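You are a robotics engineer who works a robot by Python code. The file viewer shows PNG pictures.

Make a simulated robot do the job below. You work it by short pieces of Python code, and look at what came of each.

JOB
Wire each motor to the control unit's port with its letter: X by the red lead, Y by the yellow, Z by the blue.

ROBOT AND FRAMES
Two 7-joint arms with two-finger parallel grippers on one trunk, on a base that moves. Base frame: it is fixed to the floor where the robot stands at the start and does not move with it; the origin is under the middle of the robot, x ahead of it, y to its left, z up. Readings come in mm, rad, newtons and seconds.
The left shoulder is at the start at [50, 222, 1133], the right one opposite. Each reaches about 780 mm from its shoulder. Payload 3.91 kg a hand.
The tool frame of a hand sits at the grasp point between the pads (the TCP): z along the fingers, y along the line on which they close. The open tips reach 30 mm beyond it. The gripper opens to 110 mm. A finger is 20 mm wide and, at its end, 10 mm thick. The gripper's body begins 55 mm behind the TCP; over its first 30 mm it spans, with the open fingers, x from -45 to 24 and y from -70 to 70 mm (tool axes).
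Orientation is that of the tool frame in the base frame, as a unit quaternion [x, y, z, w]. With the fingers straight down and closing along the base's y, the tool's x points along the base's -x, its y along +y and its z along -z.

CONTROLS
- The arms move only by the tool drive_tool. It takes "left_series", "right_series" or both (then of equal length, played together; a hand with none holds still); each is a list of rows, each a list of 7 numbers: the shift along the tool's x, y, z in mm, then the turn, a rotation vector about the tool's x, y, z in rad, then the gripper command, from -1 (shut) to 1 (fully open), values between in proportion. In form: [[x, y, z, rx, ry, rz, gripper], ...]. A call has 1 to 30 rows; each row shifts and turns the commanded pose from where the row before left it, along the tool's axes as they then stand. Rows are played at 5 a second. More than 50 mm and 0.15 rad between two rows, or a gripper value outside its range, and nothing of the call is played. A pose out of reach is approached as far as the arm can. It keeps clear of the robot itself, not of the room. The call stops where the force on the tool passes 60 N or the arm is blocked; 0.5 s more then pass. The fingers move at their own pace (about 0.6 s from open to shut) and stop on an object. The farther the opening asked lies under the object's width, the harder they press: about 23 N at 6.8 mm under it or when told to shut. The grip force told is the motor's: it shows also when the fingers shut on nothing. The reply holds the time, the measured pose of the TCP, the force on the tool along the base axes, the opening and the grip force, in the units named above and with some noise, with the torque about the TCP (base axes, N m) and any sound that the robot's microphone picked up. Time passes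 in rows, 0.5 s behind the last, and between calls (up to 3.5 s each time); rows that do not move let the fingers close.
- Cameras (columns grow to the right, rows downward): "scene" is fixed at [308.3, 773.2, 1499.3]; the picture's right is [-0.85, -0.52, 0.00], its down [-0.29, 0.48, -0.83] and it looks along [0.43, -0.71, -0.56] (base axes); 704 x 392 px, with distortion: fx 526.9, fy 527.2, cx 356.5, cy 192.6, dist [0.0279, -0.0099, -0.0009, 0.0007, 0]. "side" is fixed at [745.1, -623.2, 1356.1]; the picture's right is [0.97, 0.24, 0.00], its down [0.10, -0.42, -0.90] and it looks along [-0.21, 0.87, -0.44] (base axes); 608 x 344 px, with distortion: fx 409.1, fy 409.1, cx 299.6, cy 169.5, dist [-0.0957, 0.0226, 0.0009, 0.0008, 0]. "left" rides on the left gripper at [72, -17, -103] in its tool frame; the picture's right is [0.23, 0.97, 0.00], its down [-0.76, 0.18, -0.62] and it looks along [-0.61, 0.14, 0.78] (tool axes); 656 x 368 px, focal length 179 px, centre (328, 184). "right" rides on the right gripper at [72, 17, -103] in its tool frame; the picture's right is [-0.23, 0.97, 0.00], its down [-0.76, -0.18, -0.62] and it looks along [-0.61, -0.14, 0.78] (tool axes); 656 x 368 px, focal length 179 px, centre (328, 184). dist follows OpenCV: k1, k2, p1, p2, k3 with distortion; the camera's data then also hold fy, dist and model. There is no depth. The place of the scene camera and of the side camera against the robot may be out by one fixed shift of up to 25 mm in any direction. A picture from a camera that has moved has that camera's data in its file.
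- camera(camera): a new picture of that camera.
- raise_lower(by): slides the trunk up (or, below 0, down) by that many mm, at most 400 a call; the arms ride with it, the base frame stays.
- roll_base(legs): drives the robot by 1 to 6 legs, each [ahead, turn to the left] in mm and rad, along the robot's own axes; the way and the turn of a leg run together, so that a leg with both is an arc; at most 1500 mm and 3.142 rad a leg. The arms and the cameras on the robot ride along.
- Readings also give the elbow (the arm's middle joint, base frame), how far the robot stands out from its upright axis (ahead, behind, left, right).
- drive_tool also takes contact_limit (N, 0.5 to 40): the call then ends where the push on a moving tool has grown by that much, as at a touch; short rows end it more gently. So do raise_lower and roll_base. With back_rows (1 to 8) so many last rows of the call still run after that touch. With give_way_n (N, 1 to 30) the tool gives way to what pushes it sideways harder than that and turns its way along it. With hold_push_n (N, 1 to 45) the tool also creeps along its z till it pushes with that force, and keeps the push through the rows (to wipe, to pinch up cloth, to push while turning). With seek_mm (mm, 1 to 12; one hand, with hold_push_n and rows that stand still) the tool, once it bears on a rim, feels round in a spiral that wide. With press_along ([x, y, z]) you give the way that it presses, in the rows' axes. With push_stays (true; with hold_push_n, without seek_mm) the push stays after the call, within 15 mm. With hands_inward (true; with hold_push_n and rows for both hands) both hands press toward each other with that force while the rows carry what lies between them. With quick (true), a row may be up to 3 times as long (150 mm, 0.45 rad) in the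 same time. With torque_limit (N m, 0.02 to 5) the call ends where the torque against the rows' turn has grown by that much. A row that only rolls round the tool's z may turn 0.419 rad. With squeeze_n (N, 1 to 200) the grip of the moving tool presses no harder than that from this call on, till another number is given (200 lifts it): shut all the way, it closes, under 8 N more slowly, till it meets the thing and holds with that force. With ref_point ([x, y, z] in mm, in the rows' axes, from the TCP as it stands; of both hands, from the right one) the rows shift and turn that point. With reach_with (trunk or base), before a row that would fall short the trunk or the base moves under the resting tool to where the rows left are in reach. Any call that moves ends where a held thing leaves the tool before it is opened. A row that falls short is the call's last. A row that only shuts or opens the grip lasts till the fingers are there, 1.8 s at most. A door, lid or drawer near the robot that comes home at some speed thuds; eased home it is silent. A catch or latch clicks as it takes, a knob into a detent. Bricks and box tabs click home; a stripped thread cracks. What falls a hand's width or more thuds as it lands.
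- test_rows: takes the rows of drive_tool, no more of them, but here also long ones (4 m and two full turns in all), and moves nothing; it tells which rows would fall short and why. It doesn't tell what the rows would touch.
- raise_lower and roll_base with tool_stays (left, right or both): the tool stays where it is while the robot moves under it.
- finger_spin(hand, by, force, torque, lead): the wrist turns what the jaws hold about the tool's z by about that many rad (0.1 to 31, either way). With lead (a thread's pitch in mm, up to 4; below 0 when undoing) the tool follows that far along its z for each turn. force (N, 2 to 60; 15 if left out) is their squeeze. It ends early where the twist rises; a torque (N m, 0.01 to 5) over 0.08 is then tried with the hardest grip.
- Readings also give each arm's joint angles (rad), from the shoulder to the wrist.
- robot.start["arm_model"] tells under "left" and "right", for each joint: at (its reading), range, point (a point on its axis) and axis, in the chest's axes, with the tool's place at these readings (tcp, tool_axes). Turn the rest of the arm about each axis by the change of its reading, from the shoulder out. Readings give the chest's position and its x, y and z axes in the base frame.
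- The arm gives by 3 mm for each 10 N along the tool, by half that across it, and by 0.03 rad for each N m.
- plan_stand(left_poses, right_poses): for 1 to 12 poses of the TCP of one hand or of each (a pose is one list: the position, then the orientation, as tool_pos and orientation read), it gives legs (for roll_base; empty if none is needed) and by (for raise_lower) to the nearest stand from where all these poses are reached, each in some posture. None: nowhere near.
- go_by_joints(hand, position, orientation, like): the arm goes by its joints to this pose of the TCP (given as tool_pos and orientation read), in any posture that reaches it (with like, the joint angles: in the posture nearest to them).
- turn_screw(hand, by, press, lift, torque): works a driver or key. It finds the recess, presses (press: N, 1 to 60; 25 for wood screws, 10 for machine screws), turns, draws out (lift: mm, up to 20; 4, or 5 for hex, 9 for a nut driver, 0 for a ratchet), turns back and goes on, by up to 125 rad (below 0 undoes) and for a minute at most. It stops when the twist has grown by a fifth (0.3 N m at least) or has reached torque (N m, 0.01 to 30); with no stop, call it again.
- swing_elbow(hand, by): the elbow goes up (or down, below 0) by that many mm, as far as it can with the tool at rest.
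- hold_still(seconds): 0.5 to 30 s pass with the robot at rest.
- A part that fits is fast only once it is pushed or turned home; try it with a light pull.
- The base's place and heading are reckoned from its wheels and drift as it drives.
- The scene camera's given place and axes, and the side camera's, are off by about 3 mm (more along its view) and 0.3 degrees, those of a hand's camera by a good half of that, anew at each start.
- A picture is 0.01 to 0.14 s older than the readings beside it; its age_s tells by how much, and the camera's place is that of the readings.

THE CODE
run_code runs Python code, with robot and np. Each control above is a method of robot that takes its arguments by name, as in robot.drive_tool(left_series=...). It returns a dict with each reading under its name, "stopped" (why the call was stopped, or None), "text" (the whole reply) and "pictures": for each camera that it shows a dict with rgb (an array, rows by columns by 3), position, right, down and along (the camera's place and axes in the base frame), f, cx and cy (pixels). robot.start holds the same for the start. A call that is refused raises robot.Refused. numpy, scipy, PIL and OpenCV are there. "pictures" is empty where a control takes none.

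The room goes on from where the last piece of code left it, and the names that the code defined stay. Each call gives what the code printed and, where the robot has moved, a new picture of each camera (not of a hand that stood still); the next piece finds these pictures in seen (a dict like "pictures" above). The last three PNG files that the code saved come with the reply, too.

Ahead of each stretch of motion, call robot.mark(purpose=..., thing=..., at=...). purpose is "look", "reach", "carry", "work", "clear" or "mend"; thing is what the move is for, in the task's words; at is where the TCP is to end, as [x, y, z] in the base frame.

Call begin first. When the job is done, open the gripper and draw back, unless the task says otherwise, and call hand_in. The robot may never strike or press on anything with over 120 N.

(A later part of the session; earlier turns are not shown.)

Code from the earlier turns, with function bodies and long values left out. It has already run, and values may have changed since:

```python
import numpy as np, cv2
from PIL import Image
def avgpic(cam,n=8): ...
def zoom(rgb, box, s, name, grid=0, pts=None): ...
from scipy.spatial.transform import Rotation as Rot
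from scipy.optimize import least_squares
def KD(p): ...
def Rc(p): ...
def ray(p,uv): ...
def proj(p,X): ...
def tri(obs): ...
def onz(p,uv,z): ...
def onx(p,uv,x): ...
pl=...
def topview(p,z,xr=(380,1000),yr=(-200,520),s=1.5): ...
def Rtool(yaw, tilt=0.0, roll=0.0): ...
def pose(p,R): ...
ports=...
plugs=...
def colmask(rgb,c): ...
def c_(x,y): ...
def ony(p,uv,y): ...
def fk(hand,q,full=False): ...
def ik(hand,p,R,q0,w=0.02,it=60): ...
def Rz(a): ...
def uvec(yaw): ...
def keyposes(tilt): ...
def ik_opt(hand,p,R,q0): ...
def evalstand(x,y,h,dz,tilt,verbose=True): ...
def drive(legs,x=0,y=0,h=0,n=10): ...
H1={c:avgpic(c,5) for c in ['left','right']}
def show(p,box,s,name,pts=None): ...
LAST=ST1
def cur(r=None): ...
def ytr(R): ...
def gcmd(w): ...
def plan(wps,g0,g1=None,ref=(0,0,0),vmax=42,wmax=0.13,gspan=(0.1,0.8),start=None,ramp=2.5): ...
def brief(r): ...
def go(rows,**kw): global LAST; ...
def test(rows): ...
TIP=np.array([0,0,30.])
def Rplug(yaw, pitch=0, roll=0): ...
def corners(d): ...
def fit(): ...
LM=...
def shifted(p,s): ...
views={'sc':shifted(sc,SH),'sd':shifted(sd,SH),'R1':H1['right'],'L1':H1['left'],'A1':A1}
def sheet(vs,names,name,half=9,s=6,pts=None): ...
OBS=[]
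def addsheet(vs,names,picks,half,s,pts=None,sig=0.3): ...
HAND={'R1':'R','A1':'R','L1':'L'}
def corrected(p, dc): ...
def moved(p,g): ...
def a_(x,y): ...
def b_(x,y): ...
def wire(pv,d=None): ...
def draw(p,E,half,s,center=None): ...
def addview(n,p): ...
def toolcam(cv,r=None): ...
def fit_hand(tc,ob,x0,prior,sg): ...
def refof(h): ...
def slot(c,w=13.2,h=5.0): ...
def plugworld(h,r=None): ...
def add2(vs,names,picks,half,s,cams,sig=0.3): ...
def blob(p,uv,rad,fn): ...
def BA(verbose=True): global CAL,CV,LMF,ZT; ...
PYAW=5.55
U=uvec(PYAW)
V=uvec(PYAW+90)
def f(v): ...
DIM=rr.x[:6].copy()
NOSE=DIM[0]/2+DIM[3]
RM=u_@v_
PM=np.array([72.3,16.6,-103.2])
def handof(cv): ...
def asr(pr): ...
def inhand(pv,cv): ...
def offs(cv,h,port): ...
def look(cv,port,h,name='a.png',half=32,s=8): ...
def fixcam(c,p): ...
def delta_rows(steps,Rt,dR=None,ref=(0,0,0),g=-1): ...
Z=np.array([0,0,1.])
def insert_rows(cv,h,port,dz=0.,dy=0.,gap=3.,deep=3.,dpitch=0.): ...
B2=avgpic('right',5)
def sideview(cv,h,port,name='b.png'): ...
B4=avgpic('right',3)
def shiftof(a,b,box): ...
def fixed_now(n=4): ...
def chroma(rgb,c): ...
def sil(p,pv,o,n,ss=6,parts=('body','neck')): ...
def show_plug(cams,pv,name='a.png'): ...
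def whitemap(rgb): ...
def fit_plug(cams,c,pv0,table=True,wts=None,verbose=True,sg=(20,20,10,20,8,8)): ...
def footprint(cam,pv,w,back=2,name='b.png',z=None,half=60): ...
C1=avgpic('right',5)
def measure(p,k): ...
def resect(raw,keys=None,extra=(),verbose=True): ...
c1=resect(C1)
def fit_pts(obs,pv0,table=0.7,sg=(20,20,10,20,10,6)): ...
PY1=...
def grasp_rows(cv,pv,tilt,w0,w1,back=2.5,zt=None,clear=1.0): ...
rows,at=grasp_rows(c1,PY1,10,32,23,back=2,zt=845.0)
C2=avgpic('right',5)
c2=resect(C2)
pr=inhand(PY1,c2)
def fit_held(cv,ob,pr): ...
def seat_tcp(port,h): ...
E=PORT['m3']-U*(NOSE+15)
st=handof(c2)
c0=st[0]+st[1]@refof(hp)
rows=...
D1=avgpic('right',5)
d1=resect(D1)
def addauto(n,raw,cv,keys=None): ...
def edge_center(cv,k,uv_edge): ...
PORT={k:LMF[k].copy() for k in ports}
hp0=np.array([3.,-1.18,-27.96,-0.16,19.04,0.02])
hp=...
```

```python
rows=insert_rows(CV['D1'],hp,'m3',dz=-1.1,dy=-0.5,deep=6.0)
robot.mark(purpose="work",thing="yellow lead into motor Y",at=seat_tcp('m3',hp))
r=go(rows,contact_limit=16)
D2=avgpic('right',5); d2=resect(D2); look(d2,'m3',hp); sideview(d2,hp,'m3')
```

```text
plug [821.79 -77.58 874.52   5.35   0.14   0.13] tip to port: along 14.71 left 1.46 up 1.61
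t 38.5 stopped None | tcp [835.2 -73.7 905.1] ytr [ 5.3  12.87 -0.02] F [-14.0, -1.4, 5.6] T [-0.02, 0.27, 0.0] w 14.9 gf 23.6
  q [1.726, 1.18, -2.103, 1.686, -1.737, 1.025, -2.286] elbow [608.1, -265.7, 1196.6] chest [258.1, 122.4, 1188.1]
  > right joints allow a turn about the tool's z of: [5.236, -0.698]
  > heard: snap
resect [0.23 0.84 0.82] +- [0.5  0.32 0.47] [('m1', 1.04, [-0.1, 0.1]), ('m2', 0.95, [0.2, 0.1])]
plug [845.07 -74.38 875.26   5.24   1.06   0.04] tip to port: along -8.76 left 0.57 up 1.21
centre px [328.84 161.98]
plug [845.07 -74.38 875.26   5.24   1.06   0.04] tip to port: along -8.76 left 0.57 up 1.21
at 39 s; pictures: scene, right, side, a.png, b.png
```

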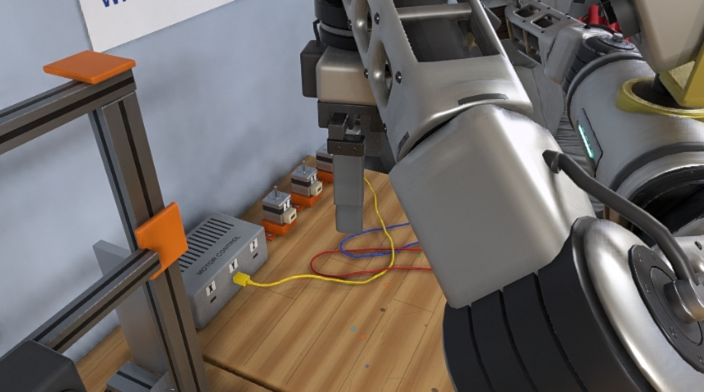

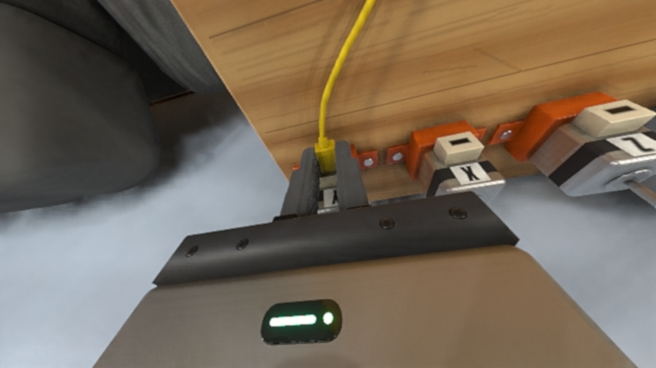

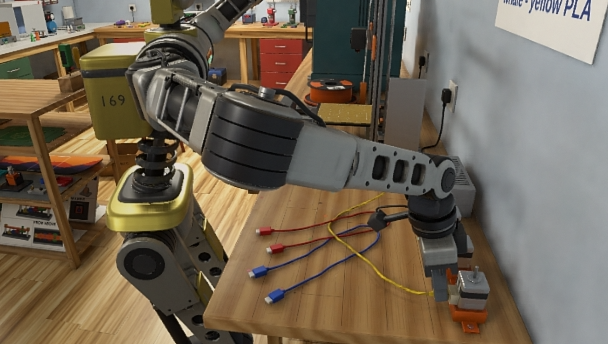

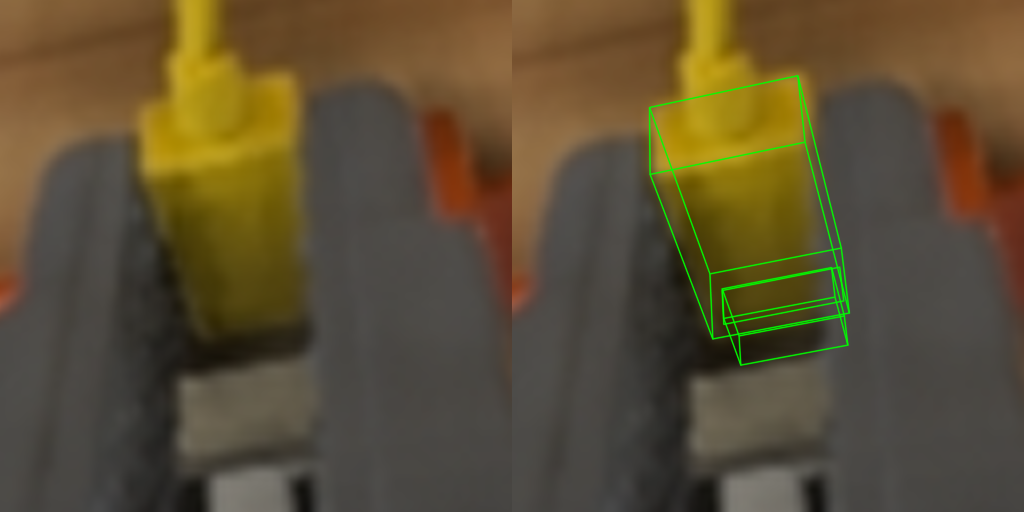

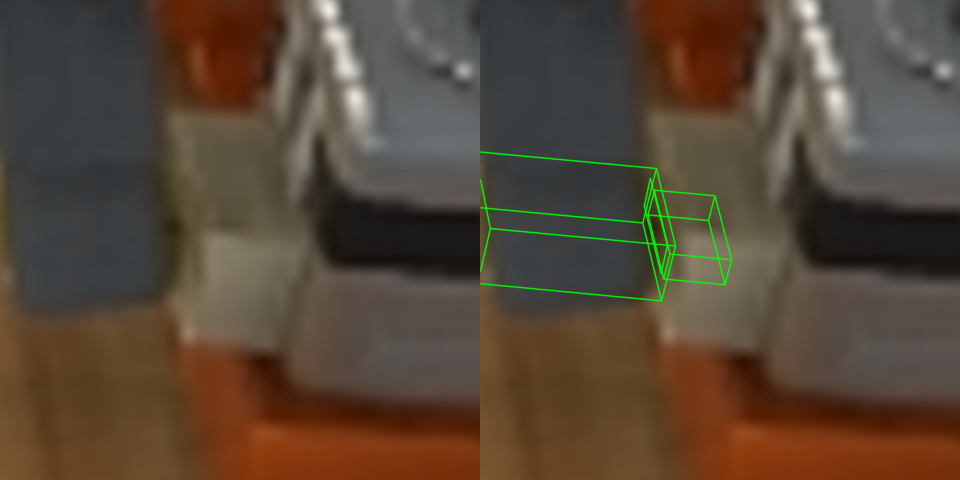

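```python
F=fixed_now(); Lc=corrected(avgpic('left',4),CAL['L'])
Image.fromarray(np.hstack([topview(F['scene'],ZT+3,(440,900),(-180,420),1.3),topview(F['side'],ZT+3,(440,900),(-180,420),1.3)])).save('a.png')
zoom(F['scene']['rgb'],(290,200,450,310),7,'b.png',10)
zoom(F['side']['rgb'],(240,180,440,315),6,'c.png',10)
for k in ('R1','R2','B1','B2'):
    o={n:tri([(CV['sc'],u),(CV['sd'],v)])[0] for n,(u,v) in pl[k].items()}; dd=o['tip']-o['neck']
    plugs[k]=(o['body'],np.degrees(np.arctan2(dd[1],dd[0]))); print(k,plugs[k],np.degrees(-dd[2]/np.linalg.norm(dd)))
```

```text
R1 (array([494.83,  77.96, 846.85]), np.float64(-148.13779658741316)) -1.5719555387335153
R2 (array([535.99,  21.17, 846.56]), np.float64(-146.19786716989134)) -1.477095492535722
B1 (array([525.63, -54.53, 846.76]), np.float64(-140.9067530936897)) -1.474218319518978
B2 (array([ 573.4 , -108.28,  846.76]), np.float64(-128.89718244707478)) -0.03945444924282618
at 39 s; pictures: a.png, b.png, c.png
```

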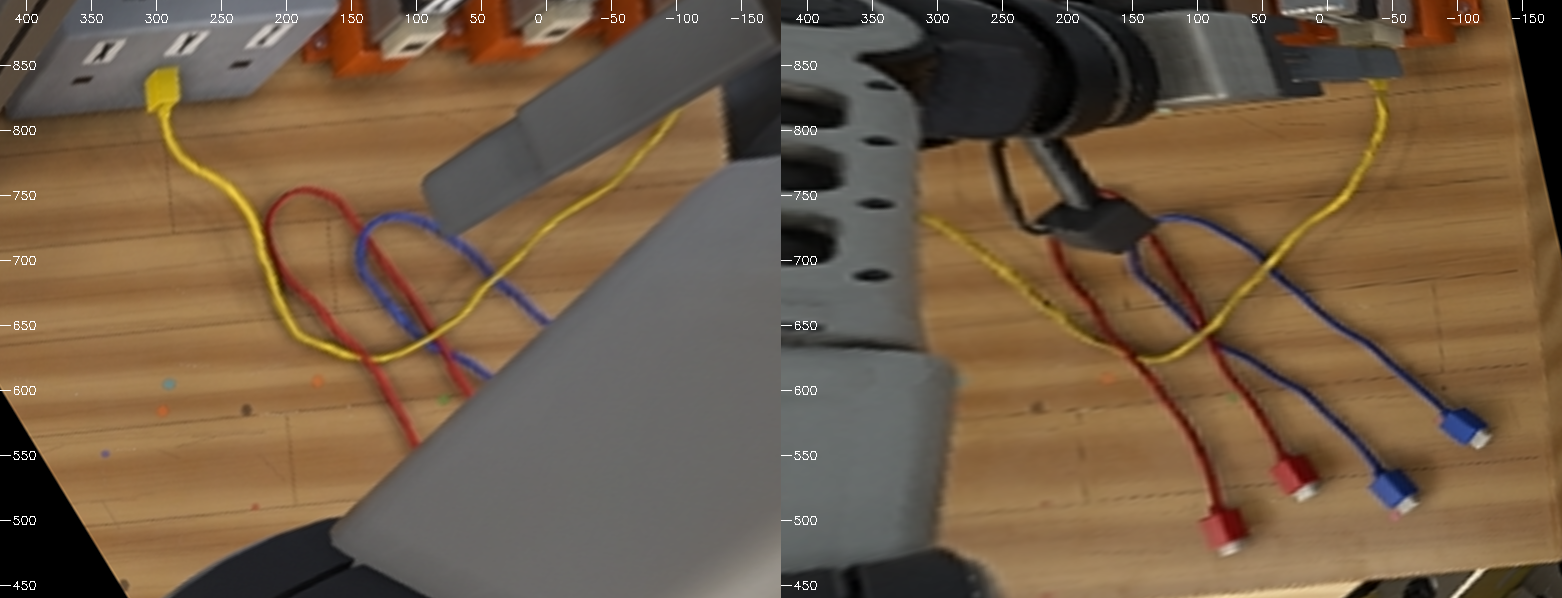

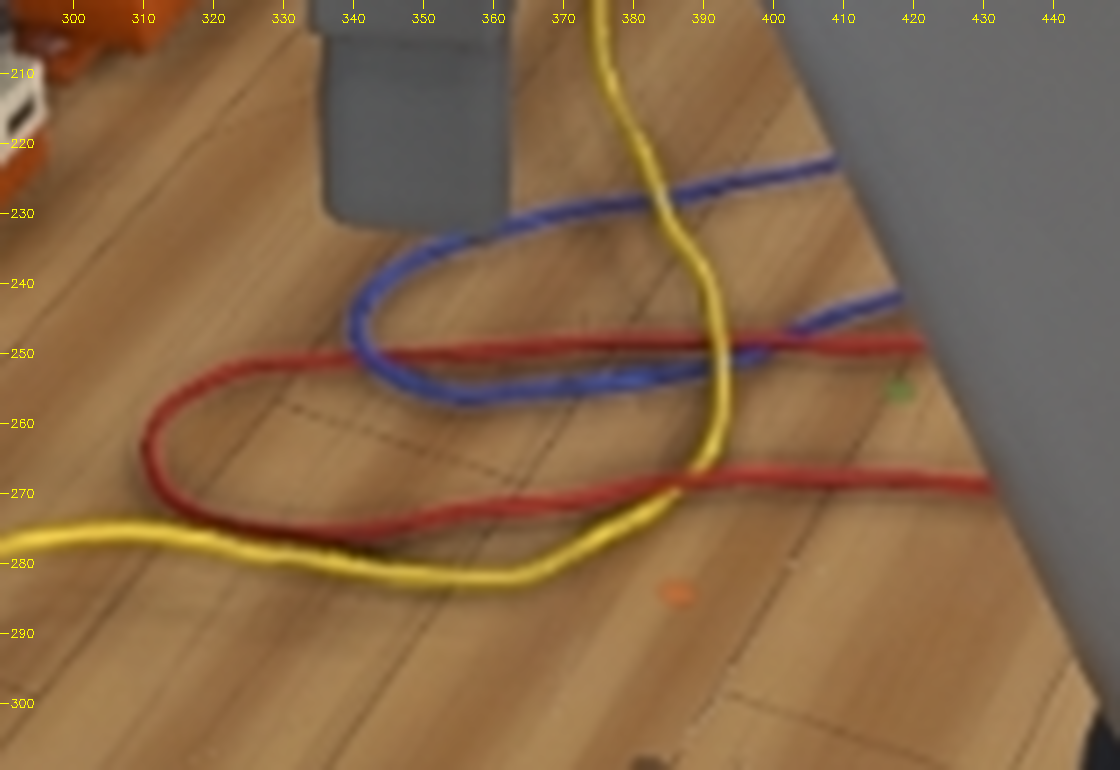

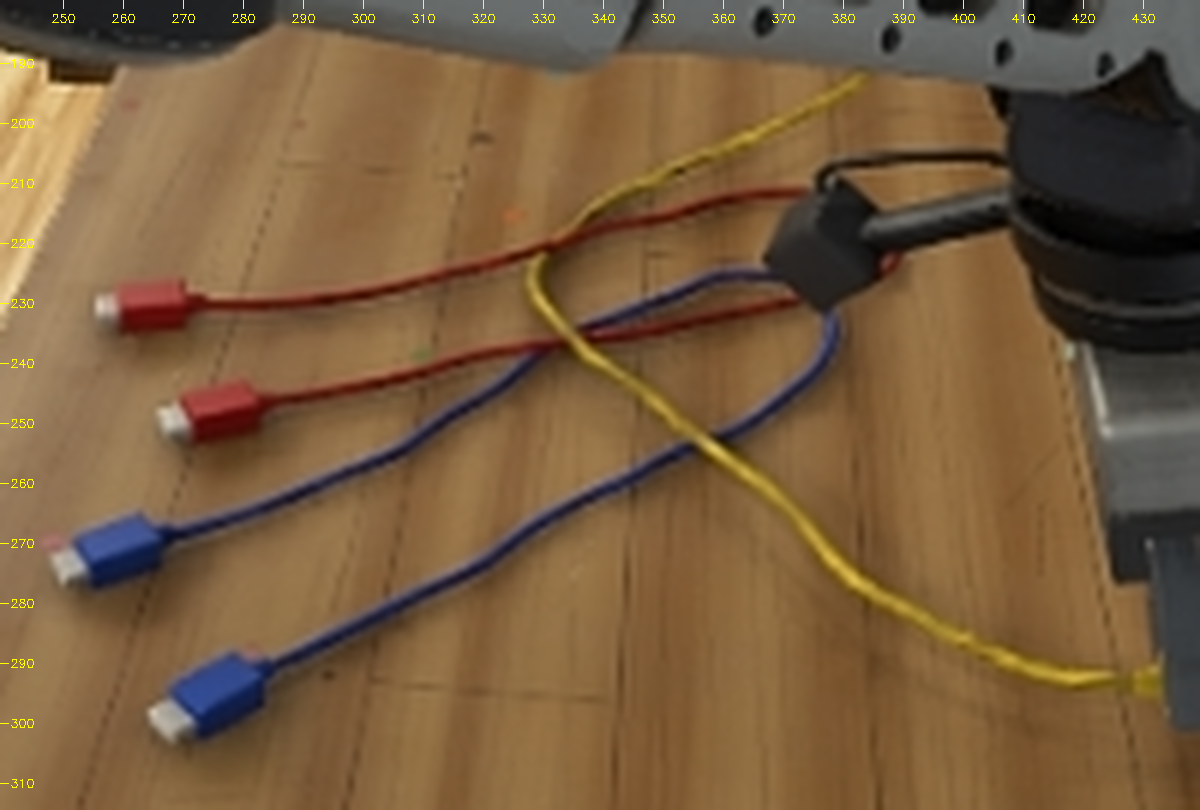

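```python
p,R=cur()
r=go(delta_rows([-U*2.5,-U*2.5,-U*2.0,np.zeros(3),np.zeros(3)],R))
D3=avgpic('right',3); d3=resect(D3); offs(d3,hp,'m3')
Lraw=avgpic('left',5); Rraw=H1['right']
m=H1['left']['rgb'][:,::-1]
zoom(np.vstack([H1['right']['rgb'][115:270,140:530],np.roll(m,1,1)[115:270,140:530]]),(0,0,390,310),3,'a.png',20)
zoom(F['side']['rgb'],(250,218,290,243),20,'b.png',5)
```

```text
t 39.6 stopped None | tcp [834.7 -73.9 904.7] ytr [ 5.44 13.92  0.14] F [2.0, 1.0, 1.2] T [0.05, -0.05, 0.01] w 14.9 gf 22.6
  q [1.726, 1.19, -2.115, 1.707, -1.766, 1.002, -2.264] elbow [606.7, -269.3, 1203.8] chest [259.2, 122.0, 1192.4]
  > right joints allow a turn about the tool's z of: [5.236, -0.698]
resect [0.16 0.82 0.19] +- [0.48 0.32 0.44] [('m1', 1.02, [0.0, 0.1]), ('m2', 0.93, [0.0, -0.0])]
plug [845.13 -74.39 875.26   5.35  -0.01   0.1 ] tip to port: along -8.83 left 0.54 up 0.82
at 40 s; pictures: scene, side, a.png, b.png
```

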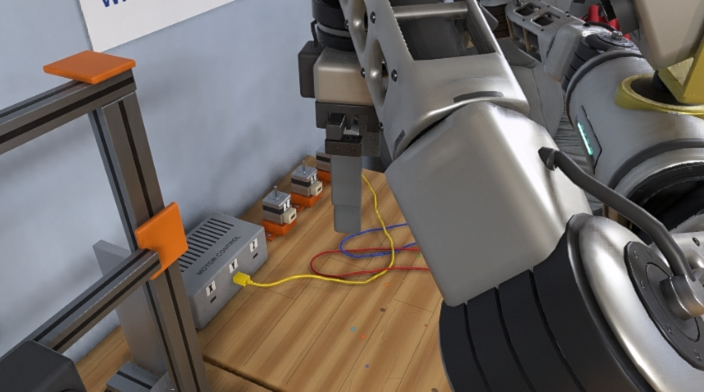

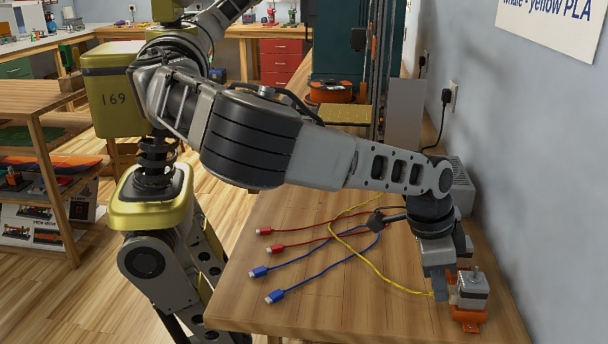

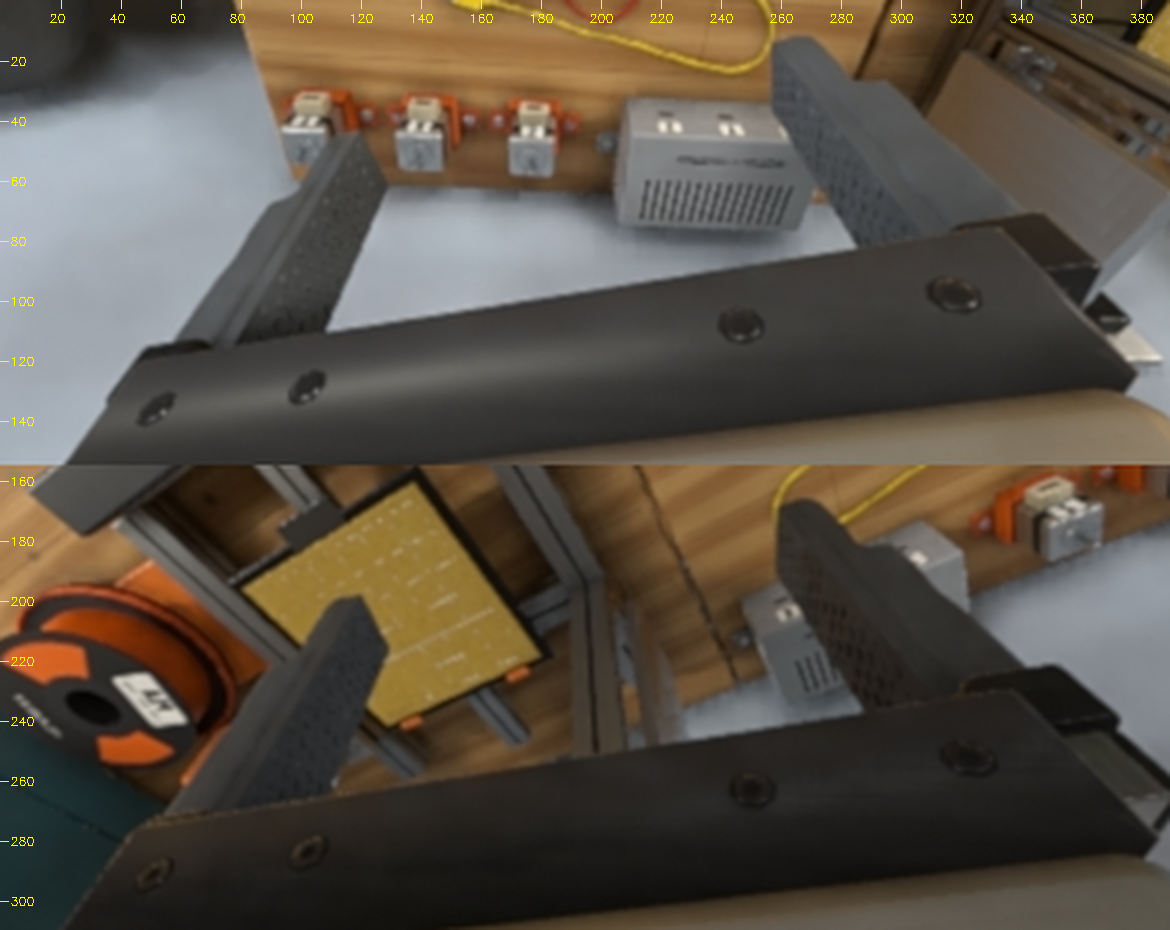

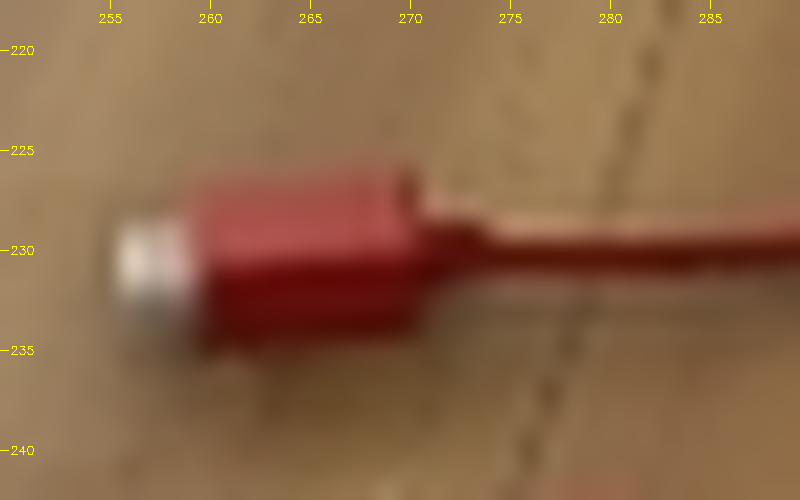

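```python
MIR=np.diag([1.,-1,1])
MOUNT={'right':(PM.copy(),RM.copy()),'left':(MIR@PM,np.diag([-1.,1,1])@RM@MIR)}
def mountcam(hand,cal):
    P_,R_=MOUNT[hand]; return corrected(dict(position=P_,right=R_[0],down=R_[1],along=R_[2],f=178.9,cx=328.,cy=184.),cal)
mc=mountcam('right',CAL['R']+np.r_[0,0,0,0,0,0])
fr=[(157,408),(307,386),(741,325),(954,295),(358,133),(387,185),(773,43)]; fl=[(154,409),(308,386),(752,324),(968,293),(360,132),(388,186),(778,41)]
def px(a): return np.array([140+a[0]/3-0.5,115+a[1]/3-0.5])
X3=[onx(mc,px(a),24) for a in fr[:4]]+[onz(mc,px(a),29.5) for a in fr[4:]]; print(np.round(X3,1))
ymid=np.mean([X3[0][1]+X3[3][1],X3[1][1]+X3[2][1]])/2; print('mid',ymid)
def f(v):
    c=mountcam('left',v); res=list(v[3:]/0.003)+list(v[:3]/3)
    for X,a in zip(X3,fl):
        uv=px(a); uv[0]=656-uv[0]; res+=list((proj(c,MIR@(X-[0,-0.9,0]))[0]-uv)/0.4)
    return res
rr=least_squares(f,np.zeros(6),x_scale=[1,1,1,.001,.001,.001]); print(rr.x[:3],np.degrees(rr.x[3:]),rr.fun[6:],'BA said',CAL['L'][:3],np.degrees(CAL['L'][3:]))
CALL=rr.x.copy()
HN='right'
def cur(r=None,hand=None):
    r=r or LAST; h=hand or HN; return np.array(r[h+'_tool_pos']),Rot.from_quat(r[h+'_orientation']).as_matrix()
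def calof(): return CAL['R'] if HN=='right' else CALL
def handof(cv):
    P_,R_=MOUNT[HN]; c=calof(); Rt=Rc(cv).T@Rot.from_rotvec(c[3:6]).as_matrix().T@R_
    return cv['position']-Rt@(P_+R_.T@c[:3]),Rt
def asr(pr): return {HN+'_tool_pos':pr[0],HN+'_orientation':Rot.from_matrix(pr[1]).as_quat()}
def brief(r):
    p,R=cur(r); h=HN; print('t',r['clock'],'stopped',r['stopped'],'|',h,p,'ytr',ytr(R),'F',r[h+'_wrist_force'],'T',r[h+'_torque'],'w',r[h+'_gripper_width'],'gf',r[h+'_grip_force'])
    print('  q',r[h+'_joint angles'],'elbow',r[h+'_elbow'],'chest',r['chest position'])
    for l in r['text'].split('\n'):
        if not l.startswith(('clock','left_','right_','trunk travel','robot x','stands out','chest ','stopped')): print('  >',l)
def go(rows,other=None,**kw):
    global LAST
    if other is not None:
        n=max(len(rows),len(other)); pad=lambda a:a+[[0,0,0,0,0,0,a[-1][6]]]*(n-len(a))
        rows=pad(rows); kw[('left' if HN=='right' else 'right')+'_series']=pad(other)
    r=robot.drive_tool(**{HN+'_series':rows},**kw); LAST=r; brief(r); return r
def test(rows): print(len(rows),'rows:',robot.test_rows(**{HN+'_series':rows})['text'])
def resect(raw,keys=None,extra=(),verbose=True):
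    p=corrected(raw,calof()); ob=[]
    for k in keys or list(ports)+['orange2','orange','green','teal','dark']:
        m=measure(p,k)
        if m is not None: ob.append((k,LMF[k],m[0],m[1]))
    ob+=[(k,X,uv,1) for k,X,uv in extra]
    def f(v):
        c=corrected(p,v); res=list(v/np.array([.9,.9,.9,.001,.001,.001]))
        for k,X,uv,_ in ob:
            d=(X-p['position'])@p['along']; res+=list((proj(c,X)[0]-uv)/np.hypot(0.25,(0.25 if k[0] in'cm' else 0.45)*179/d))
        return res
    r=least_squares(f,np.zeros(6),x_scale=[1,1,1,.001,.001,.001],loss='soft_l1',f_scale=1.5); c=corrected(p,r.x)
    if verbose: print('resect',r.x[:3],'+-',np.sqrt(np.diag(np.linalg.inv(r.jac.T@r.jac)))[:3],[(k,round(float(a),2),(proj(c,X)[0]-uv).round(1).tolist()) for k,X,uv,a in ob])
    return c
F['scene']=fixcam('scene',F['scene']); F['side']=fixcam('side',F['side'])
PR1=fit_pts([(F['side'],{'frt':(259,226.9),'rrt':(269.7,225.9),'flt':(259.5,230.5),'rlt':(270.2,229.8),'flb':(259.8,235),'rlb':(270.2,234.2),'tip':(257.5,231),'neck':(274,230.2)},0.4)],[495,78,845.5,-160,0,0],table=0.3,sg=(20,20,10,20,1.5,1.5))
HN='left'
p,R=cur(); print(p,ytr(R))
def coarse(wps,start=None,ref=TIP):
    p0,R0=start or cur(); rows=[]
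    for w in wps:
        R1=Rtool(w[1],w[2]); p1=np.array(w[0],float)-R1@ref
        rows.append([float(x) for x in np.r_[R0.T@(p1-p0),Rot.from_matrix(R0.T@R1).as_rotvec(),0]]); p0,R0=p1,R1
    return rows
y1=PR1[3]%360
W=[([520,330,1120],70,4),([515,200,1000],135,10),(PR1[:3]+[8,3,40],y1,14),(PR1[:3],y1,14),(PR1[:3]+[0,10,40],y1-10,14),([540,230,900],120,15),([660,350,895],45,15),([775,374,876],5.5,15),([800,377,876],5.5,15)]
test(coarse(W))
q=np.array(LAST['left_joint angles']); Rb=np.array(LAST['chest axes']).T; C=np.array(LAST['chest position'])
for w in W:
    R1=Rtool(w[1],w[2]); q,e,er,pts=ik('left',Rb.T@(np.array(w[0])-R1@TIP-C),Rb.T@R1,q); print(q,round(e,1),'elbow',(Rb@pts[3]+C).round(),'wrist',(Rb@pts[5]+C).round())
```

```text
[[ 24.  -45.3 -65.1]
 [ 24.  -25.1 -65. ]
 [ 24.   24.6 -65.2]
 [ 24.   45.1 -65.2]
 [  9.1 -57.2  29.5]
 [ -9.4 -56.9  29.5]
 [  9.5  55.8  29.5]]
mid -0.1360967871680856
[-0.9  -0.09  3.26] [ 0.15 -0.02  0.09] [-0.95 -0.01  0.29  0.43  1.1  -0.07 -0.91 -0.01  0.71  0.23 -0.23 -1.06  0.54 -0.02] BA said [-0.36 -0.71  1.72] [ 0.07  0.22 -0.09]
plug [ 494.63   77.01  845.45 -159.23   -0.18    0.29] +- [0.4  0.85 0.45 2.13 1.28 1.39] max res 1.8 last -0.1
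[ 507.1  440.2 1260.3] [21.68 -0.11  0.02]
9 rows: every row is in reach
[ 2.16  0.59 -1.65  2.09 -1.07  1.6  -0.82] 0.0 elbow [ 369.  565. 1335.] wrist [ 515.  316. 1339.]
[ 2.11 -0.   -1.91  1.94 -1.04  1.25  0.54] 0.0 elbow [ 471.  425. 1339.] wrist [ 542.  173. 1217.]
[ 1.95 -0.4  -2.14  1.67 -0.87  0.83  1.59] 0.0 elbow [ 507.  318. 1281.] wrist [ 552.   99. 1099.]
[ 1.77 -0.4  -2.16  1.64 -1.08  0.84  1.7 ] 0.0 elbow [ 517.  323. 1235.] wrist [ 544.   96. 1059.]
[ 1.84 -0.35 -2.06  1.69 -1.05  0.97  1.54] 0.0 elbow [ 514.  337. 1256.] wrist [ 547.   97. 1099.]
[ 1.85 -0.07 -2.08  1.82 -1.31  1.25  0.3 ] 0.0 elbow [ 504.  418. 1264.] wrist [ 568.  181. 1112.]
[ 1.85  0.23 -2.19  1.75 -1.65  1.06 -1.22] 0.0 elbow [ 469.  501. 1262.] wrist [ 620.  310. 1107.]
[ 1.65  0.18 -2.1   1.2  -1.48  0.93 -2.39] 0.0 elbow [ 485.  490. 1207.] wrist [ 718.  369. 1088.]
[ 1.61  0.11 -2.07  1.02 -1.43  0.96 -2.51] 0.0 elbow [ 494.  472. 1194.] wrist [ 743.  372. 1088.]
at 40 s; pictures: scene, side
```

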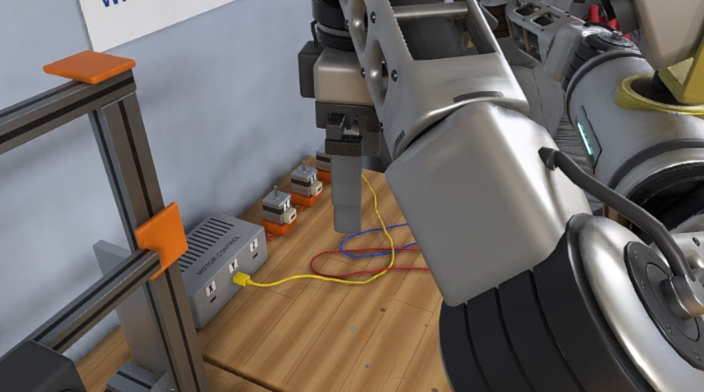

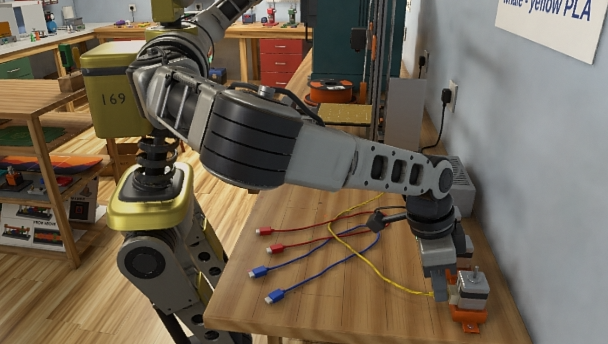

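```python
HN='right'; p,R=cur(); t0=p+R@TIP; a=ytr(R)
rr_=[[0,0,0,0,0,0,gcmd(32)]]*2+plan([(t0+[-4,0,14],a[0],a[1]),(t0+[-35,-4,60],a[0],a[1])],gcmd(32),ref=TIP,vmax=20)
HN='left'
y1=PR1[3]%360
rows=plan([([520,330,1110],72,4),([516,185,985],140,10),(PR1[:3]-uvec(y1)*10+[0,0,38],y1,14)],1,gcmd(34),ref=TIP,vmax=42,wmax=0.138,ramp=2.2)
test(rows)
robot.mark(purpose="reach",thing="red lead's plug",at=[float(x) for x in PR1[:3]-Rtool(y1,14)@TIP])
r=go(rows,other=rr_)
print(r['right_tool_pos'],r['right_gripper_width'])
E1=avgpic('left',5); e1=resect(E1); F=fixed_now()
zoom(E1['rgb'],(280,90,380,170),10,'a.png',5)
zoom(F['side']['rgb'],(410,255,500,330),10,'b.png',10)
show_plug([F['side'],e1],PR1,'c.png')
```

```text
25 rows: every row is in reach
t 45.1 stopped None | left [512.5  83.4 911.4] ytr [-159.24   13.87   -0.2 ] F [-0.3, 1.0, 0.0] T [-0.03, -0.01, -0.01] w 34.0 gf 0.1
  q [1.785, -0.319, -2.037, 1.66, -1.105, 0.983, 1.71] elbow [518.3, 344.4, 1241.1] chest [259.2, 122.0, 1192.0]
  > left joints allow a turn about the tool's z of: [4.712, -1.396]
  > right joints allow a turn about the tool's z of: [5.236, -0.698]
[800.8, -77.9, 962.4] 32.2
resect [0.25 0.69 0.45] +- [0.52 0.71 0.75] [('green', 0.77, [0.1, 0.3])]
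at 45 s; pictures: scene, right, left, side, a.png, b.png, c.png
```

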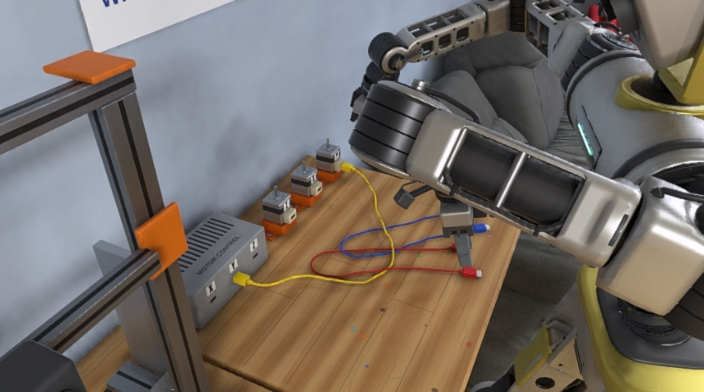

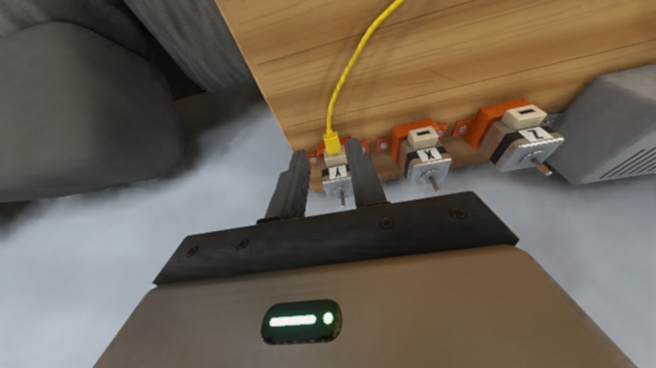

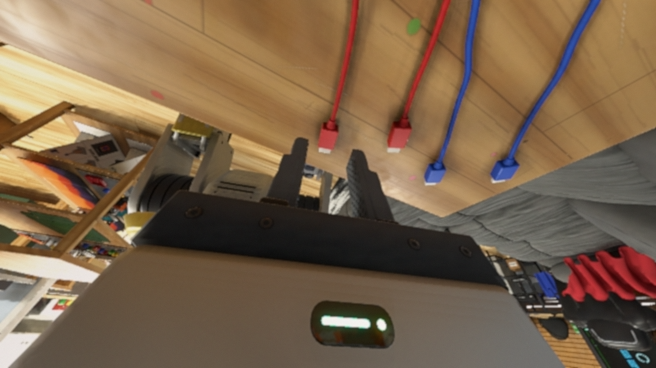

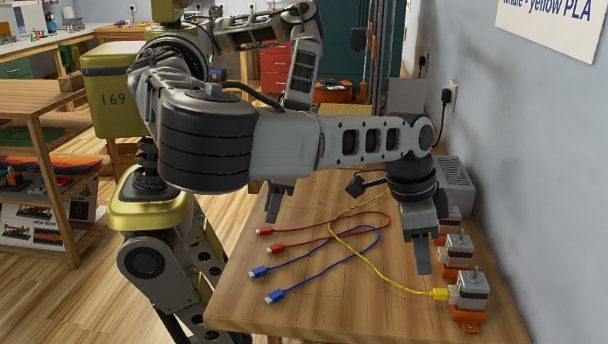

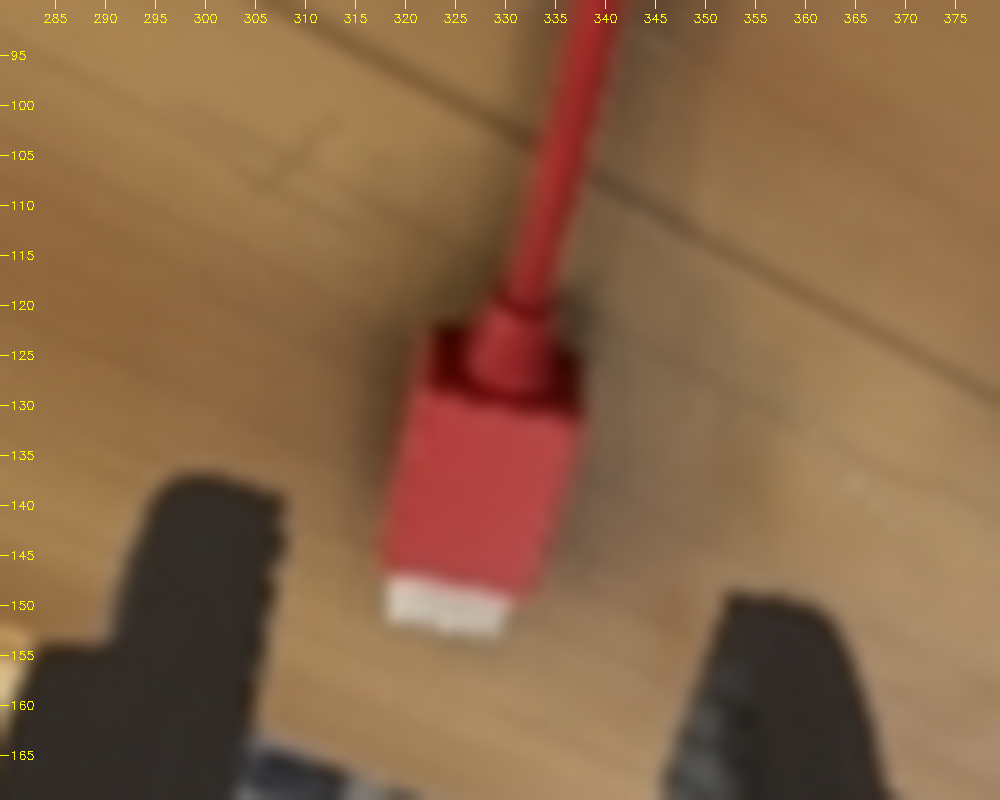

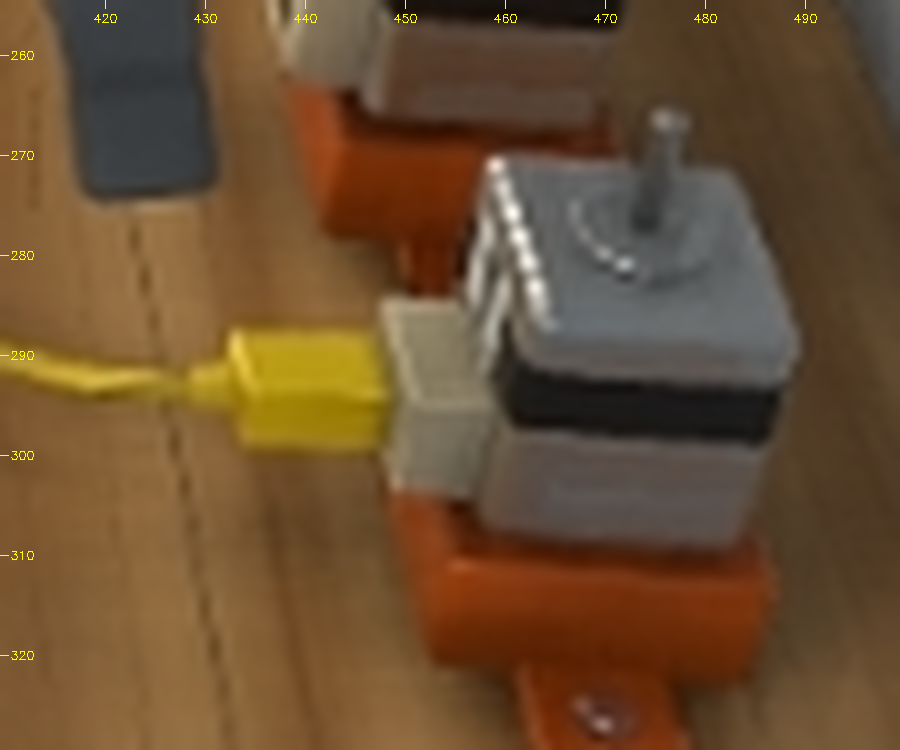

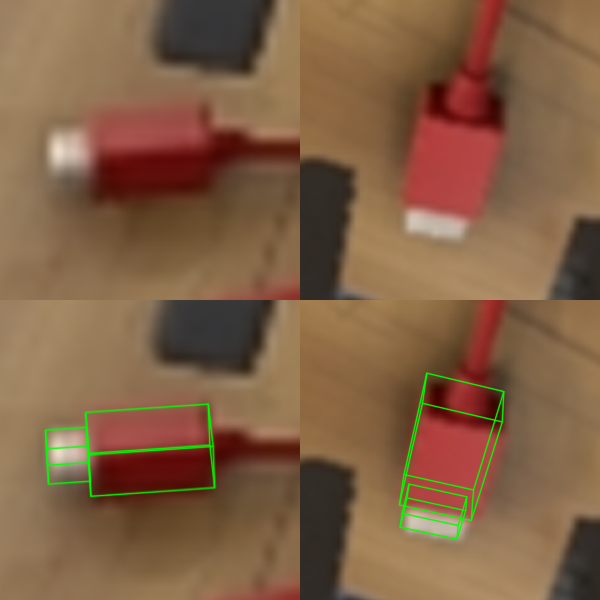

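```python
zoom(F['scene']['rgb'],(452,258,492,288),20,'a.png',5)
obR1={'rrt':(321.6,128.3),'rlt':(337.8,131.6),'flt':(332.8,149.5),'frt':(317.5,146.5),'tr':(318.2,151.5),'tl':(329.5,153.3),'rrb':(322.6,121.8),'rlb':(337.6,124.6)}
a=fit_pts([(e1,obR1,0.4)],PR1,table=0.2,sg=(20,20,10,20,1.0,1.0))
b=fit_pts([(e1,obR1,0.4)],PR1,table=0,sg=(20,20,10,20,1.0,1.0))
print(handof(e1)[0],cur()[0])
```

```text
plug [ 494.06   75.94  845.79 -157.51    2.11   -0.  ] +- [0.25 0.19 0.28 0.54 0.7  0.83] max res 2.3 last -0.3
plug [ 491.52   74.55  841.97 -157.59    1.28   -0.09] +- [1.15 0.64 1.71 0.56 0.79 0.84] max res 1.8 last 0.6
[511.48  81.64 912.51] [512.5  83.4 911.4]
at 45 s; pictures: a.png
```

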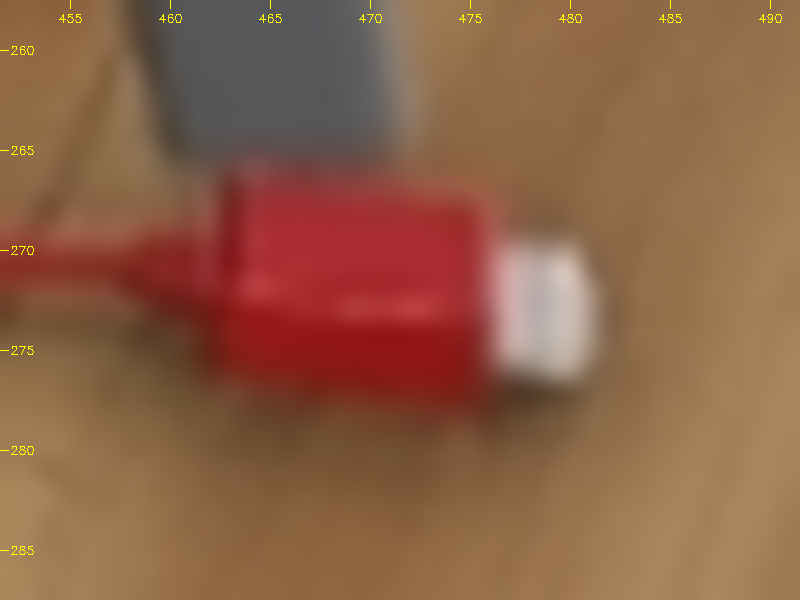

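```python
PR1=np.array([494.2,76.2,845.5,-157.8+360,0.7,0])
rows,at=grasp_rows(e1,PR1,14,34,26,back=3,clear=-1.5)
Rg=Rtool(PR1[3],14)
rows=rows[:-2]; last=rows.pop(); 
rows+= [[x/2 for x in last[:6]]+[last[6]]]*2+[[*map(float,Rg.T@(Z*0.7)),0,0,0,gcmd(24)],[0,0,0,0,0,0,-1]]
print(np.round(rows,2))
robot.mark(purpose="reach",thing="red lead's plug",at=at)
r=go(rows,contact_limit=2.5,back_rows=2)
E2=avgpic('left',5); e2=resect(E2)
zoom(E2['rgb'],(290,125,370,190),12,'a.png',5)
pr=inhand(PR1,e2); print('from the table',pr, 'low corner',handof(e2)[0]+handof(e2)[1]@[10,0,30],cur()[0]+cur()[1]@[10,0,30])
Image.fromarray(draw(toolcam(e2,asr(handof(e2))),wire(pr),25,10)).save('b.png')
```

```text
[[-0.69 -0.24  3.7  -0.   -0.   -0.   -0.43]
 [-1.08 -0.5   8.39 -0.   -0.   -0.01 -0.48]
 [-0.12 -0.42  9.41 -0.   -0.   -0.01 -0.53]
 [ 1.48 -0.15  9.29 -0.   -0.   -0.   -0.53]
 [ 2.05  0.    8.23  0.    0.    0.   -0.53]
 [ 0.46  0.    1.83  0.    0.    0.   -0.53]
 [ 0.46  0.    1.83  0.    0.    0.   -0.53]
 [-0.17  0.   -0.68  0.    0.    0.   -0.56]
 [ 0.    0.    0.    0.    0.    0.   -1.  ]]
t 48.6 stopped None | left [503.5  81.8 871.9] ytr [-157.66   13.99    0.28] F [0.3, -0.1, 0.3] T [-0.04, 0.01, 0.03] w 15.0 gf 23.2
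  q [1.562, -0.279, -2.014, 1.642, -1.354, 1.054, 1.822] elbow [523.1, 362.3, 1180.6] chest [259.1, 121.8, 1192.4]
  > left joints allow a turn about the tool's z of: [4.712, -1.222]
  > a touch in row 7; it went on from row 8
resect [-1.37  0.23  1.07] +- [0.7  0.71 0.83] [('green', 0.84, [-0.6, 0.1])]
from the table [  2.9    0.42 -31.19  -0.09  14.67  -0.27] low corner [505.89  81.43 843.54] [505.83  82.59 840.37]
at 49 s; pictures: scene, left, side, a.png, b.png
```

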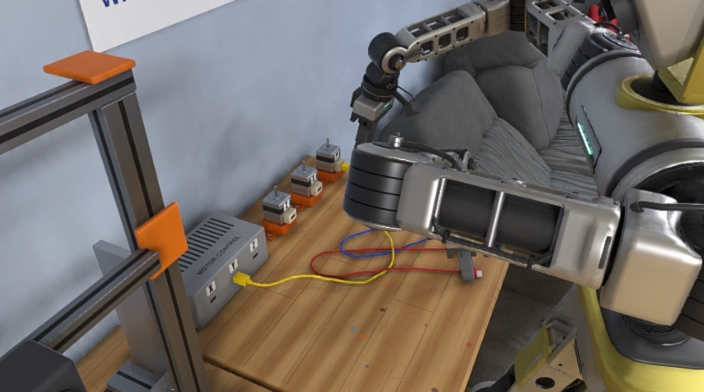

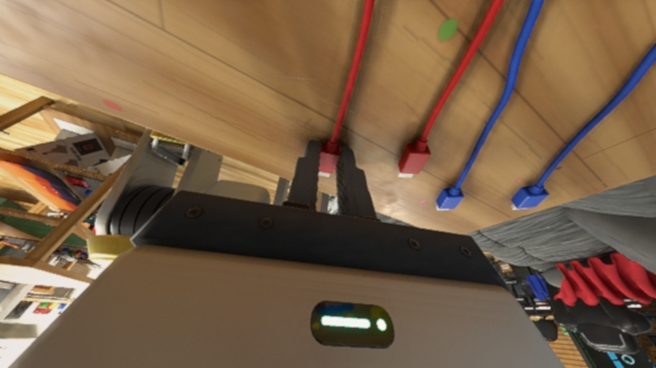

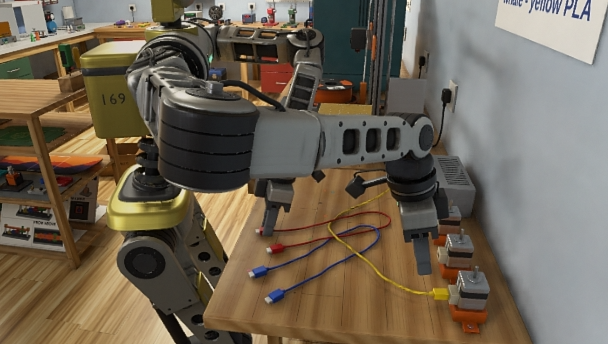

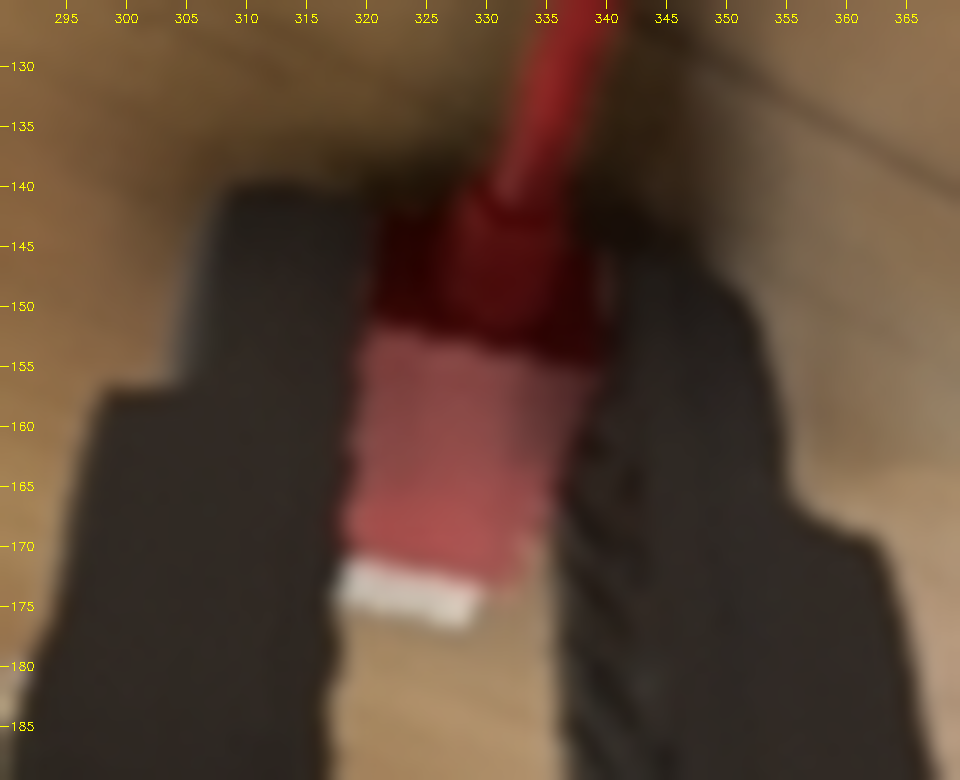

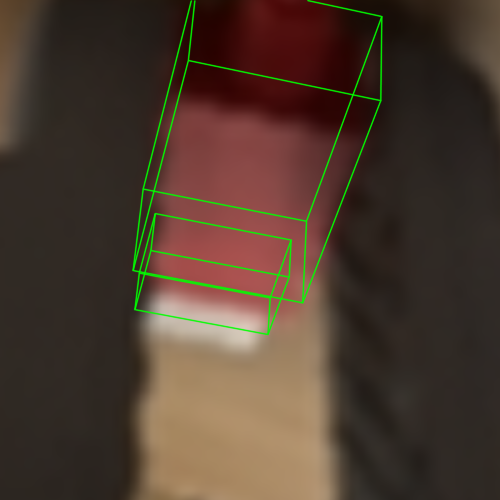

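```python
def fit_held(cv,ob,pr,zrel=None):
    """zrel: (tilt, plug centre's height under the TCP at the grasp)"""
    prior=pr.copy(); prior[[1,3,5]]=[-1.0 if HN=='right' else 0.1,0,0]; tc=toolcam(cv,asr(handof(cv))); C=corners(DIM)
    def f(v):
        R=Rplug(*v[3:]); res=list((v-prior)/np.array([2,.7,2,.3,1.5,.3]))
        for k,uv in ob.items(): res+=list((proj(tc,v[:3]+R@np.array(C[k]))[0]-uv)/0.4)
        if zrel: res.append((v[0]*np.sin(np.radians(zrel[0]))+v[2]*np.cos(np.radians(zrel[0]))-zrel[1])/0.5)
        return res
    r=least_squares(f,prior); print('held',r.x,np.sqrt(np.diag(np.linalg.inv(r.jac.T@r.jac))),r.fun[6:]); return r.x
obh={'rlt':(339.8,155.3),'flt':(332.5,174),'tl':(328.6,177),'rlb':(340.2,145.6)}
hp=fit_held(e2,obh,np.array([3.5,0,-28.6,0,14.5,0]),zrel=(14,-27.0))
Image.fromarray(draw(toolcam(e2,asr(handof(e2))),wire(hp),25,10)).save('b.png')
PYAW=5.65; U=uvec(PYAW); V=uvec(PYAW+90)
print(np.degrees(np.arctan2(PORT['m3'][0]-PORT['cX'][0],PORT['cX'][1]-PORT['m3'][1])))
E=PORT['cX']-U*(NOSE+15)
p,R=cur(); c0=p+R@refof(hp); y0=ytr(R)[0]%360
rows=plan([(c0+[4,12,30],y0-10,14),([560,235,905],122,14),([665,348,897],45,hp[4]),([735,369,883],12,hp[4]),(E,PYAW,hp[4])],-1,ref=refof(hp),vmax=30,wmax=0.138,ramp=2.2)
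test(rows)
```

```text
held [  4.01  -0.32 -28.84  -0.01  16.35  -0.01] [0.38 0.19 0.55 0.27 0.8  0.3 ] [ 0.26 -1.23 -0.62  0.5   0.65  0.06  0.01  0.82 -0.03]
5.719606989557508
28 rows: every row is in reach
at 49 s; pictures: scene, side, b.png
```

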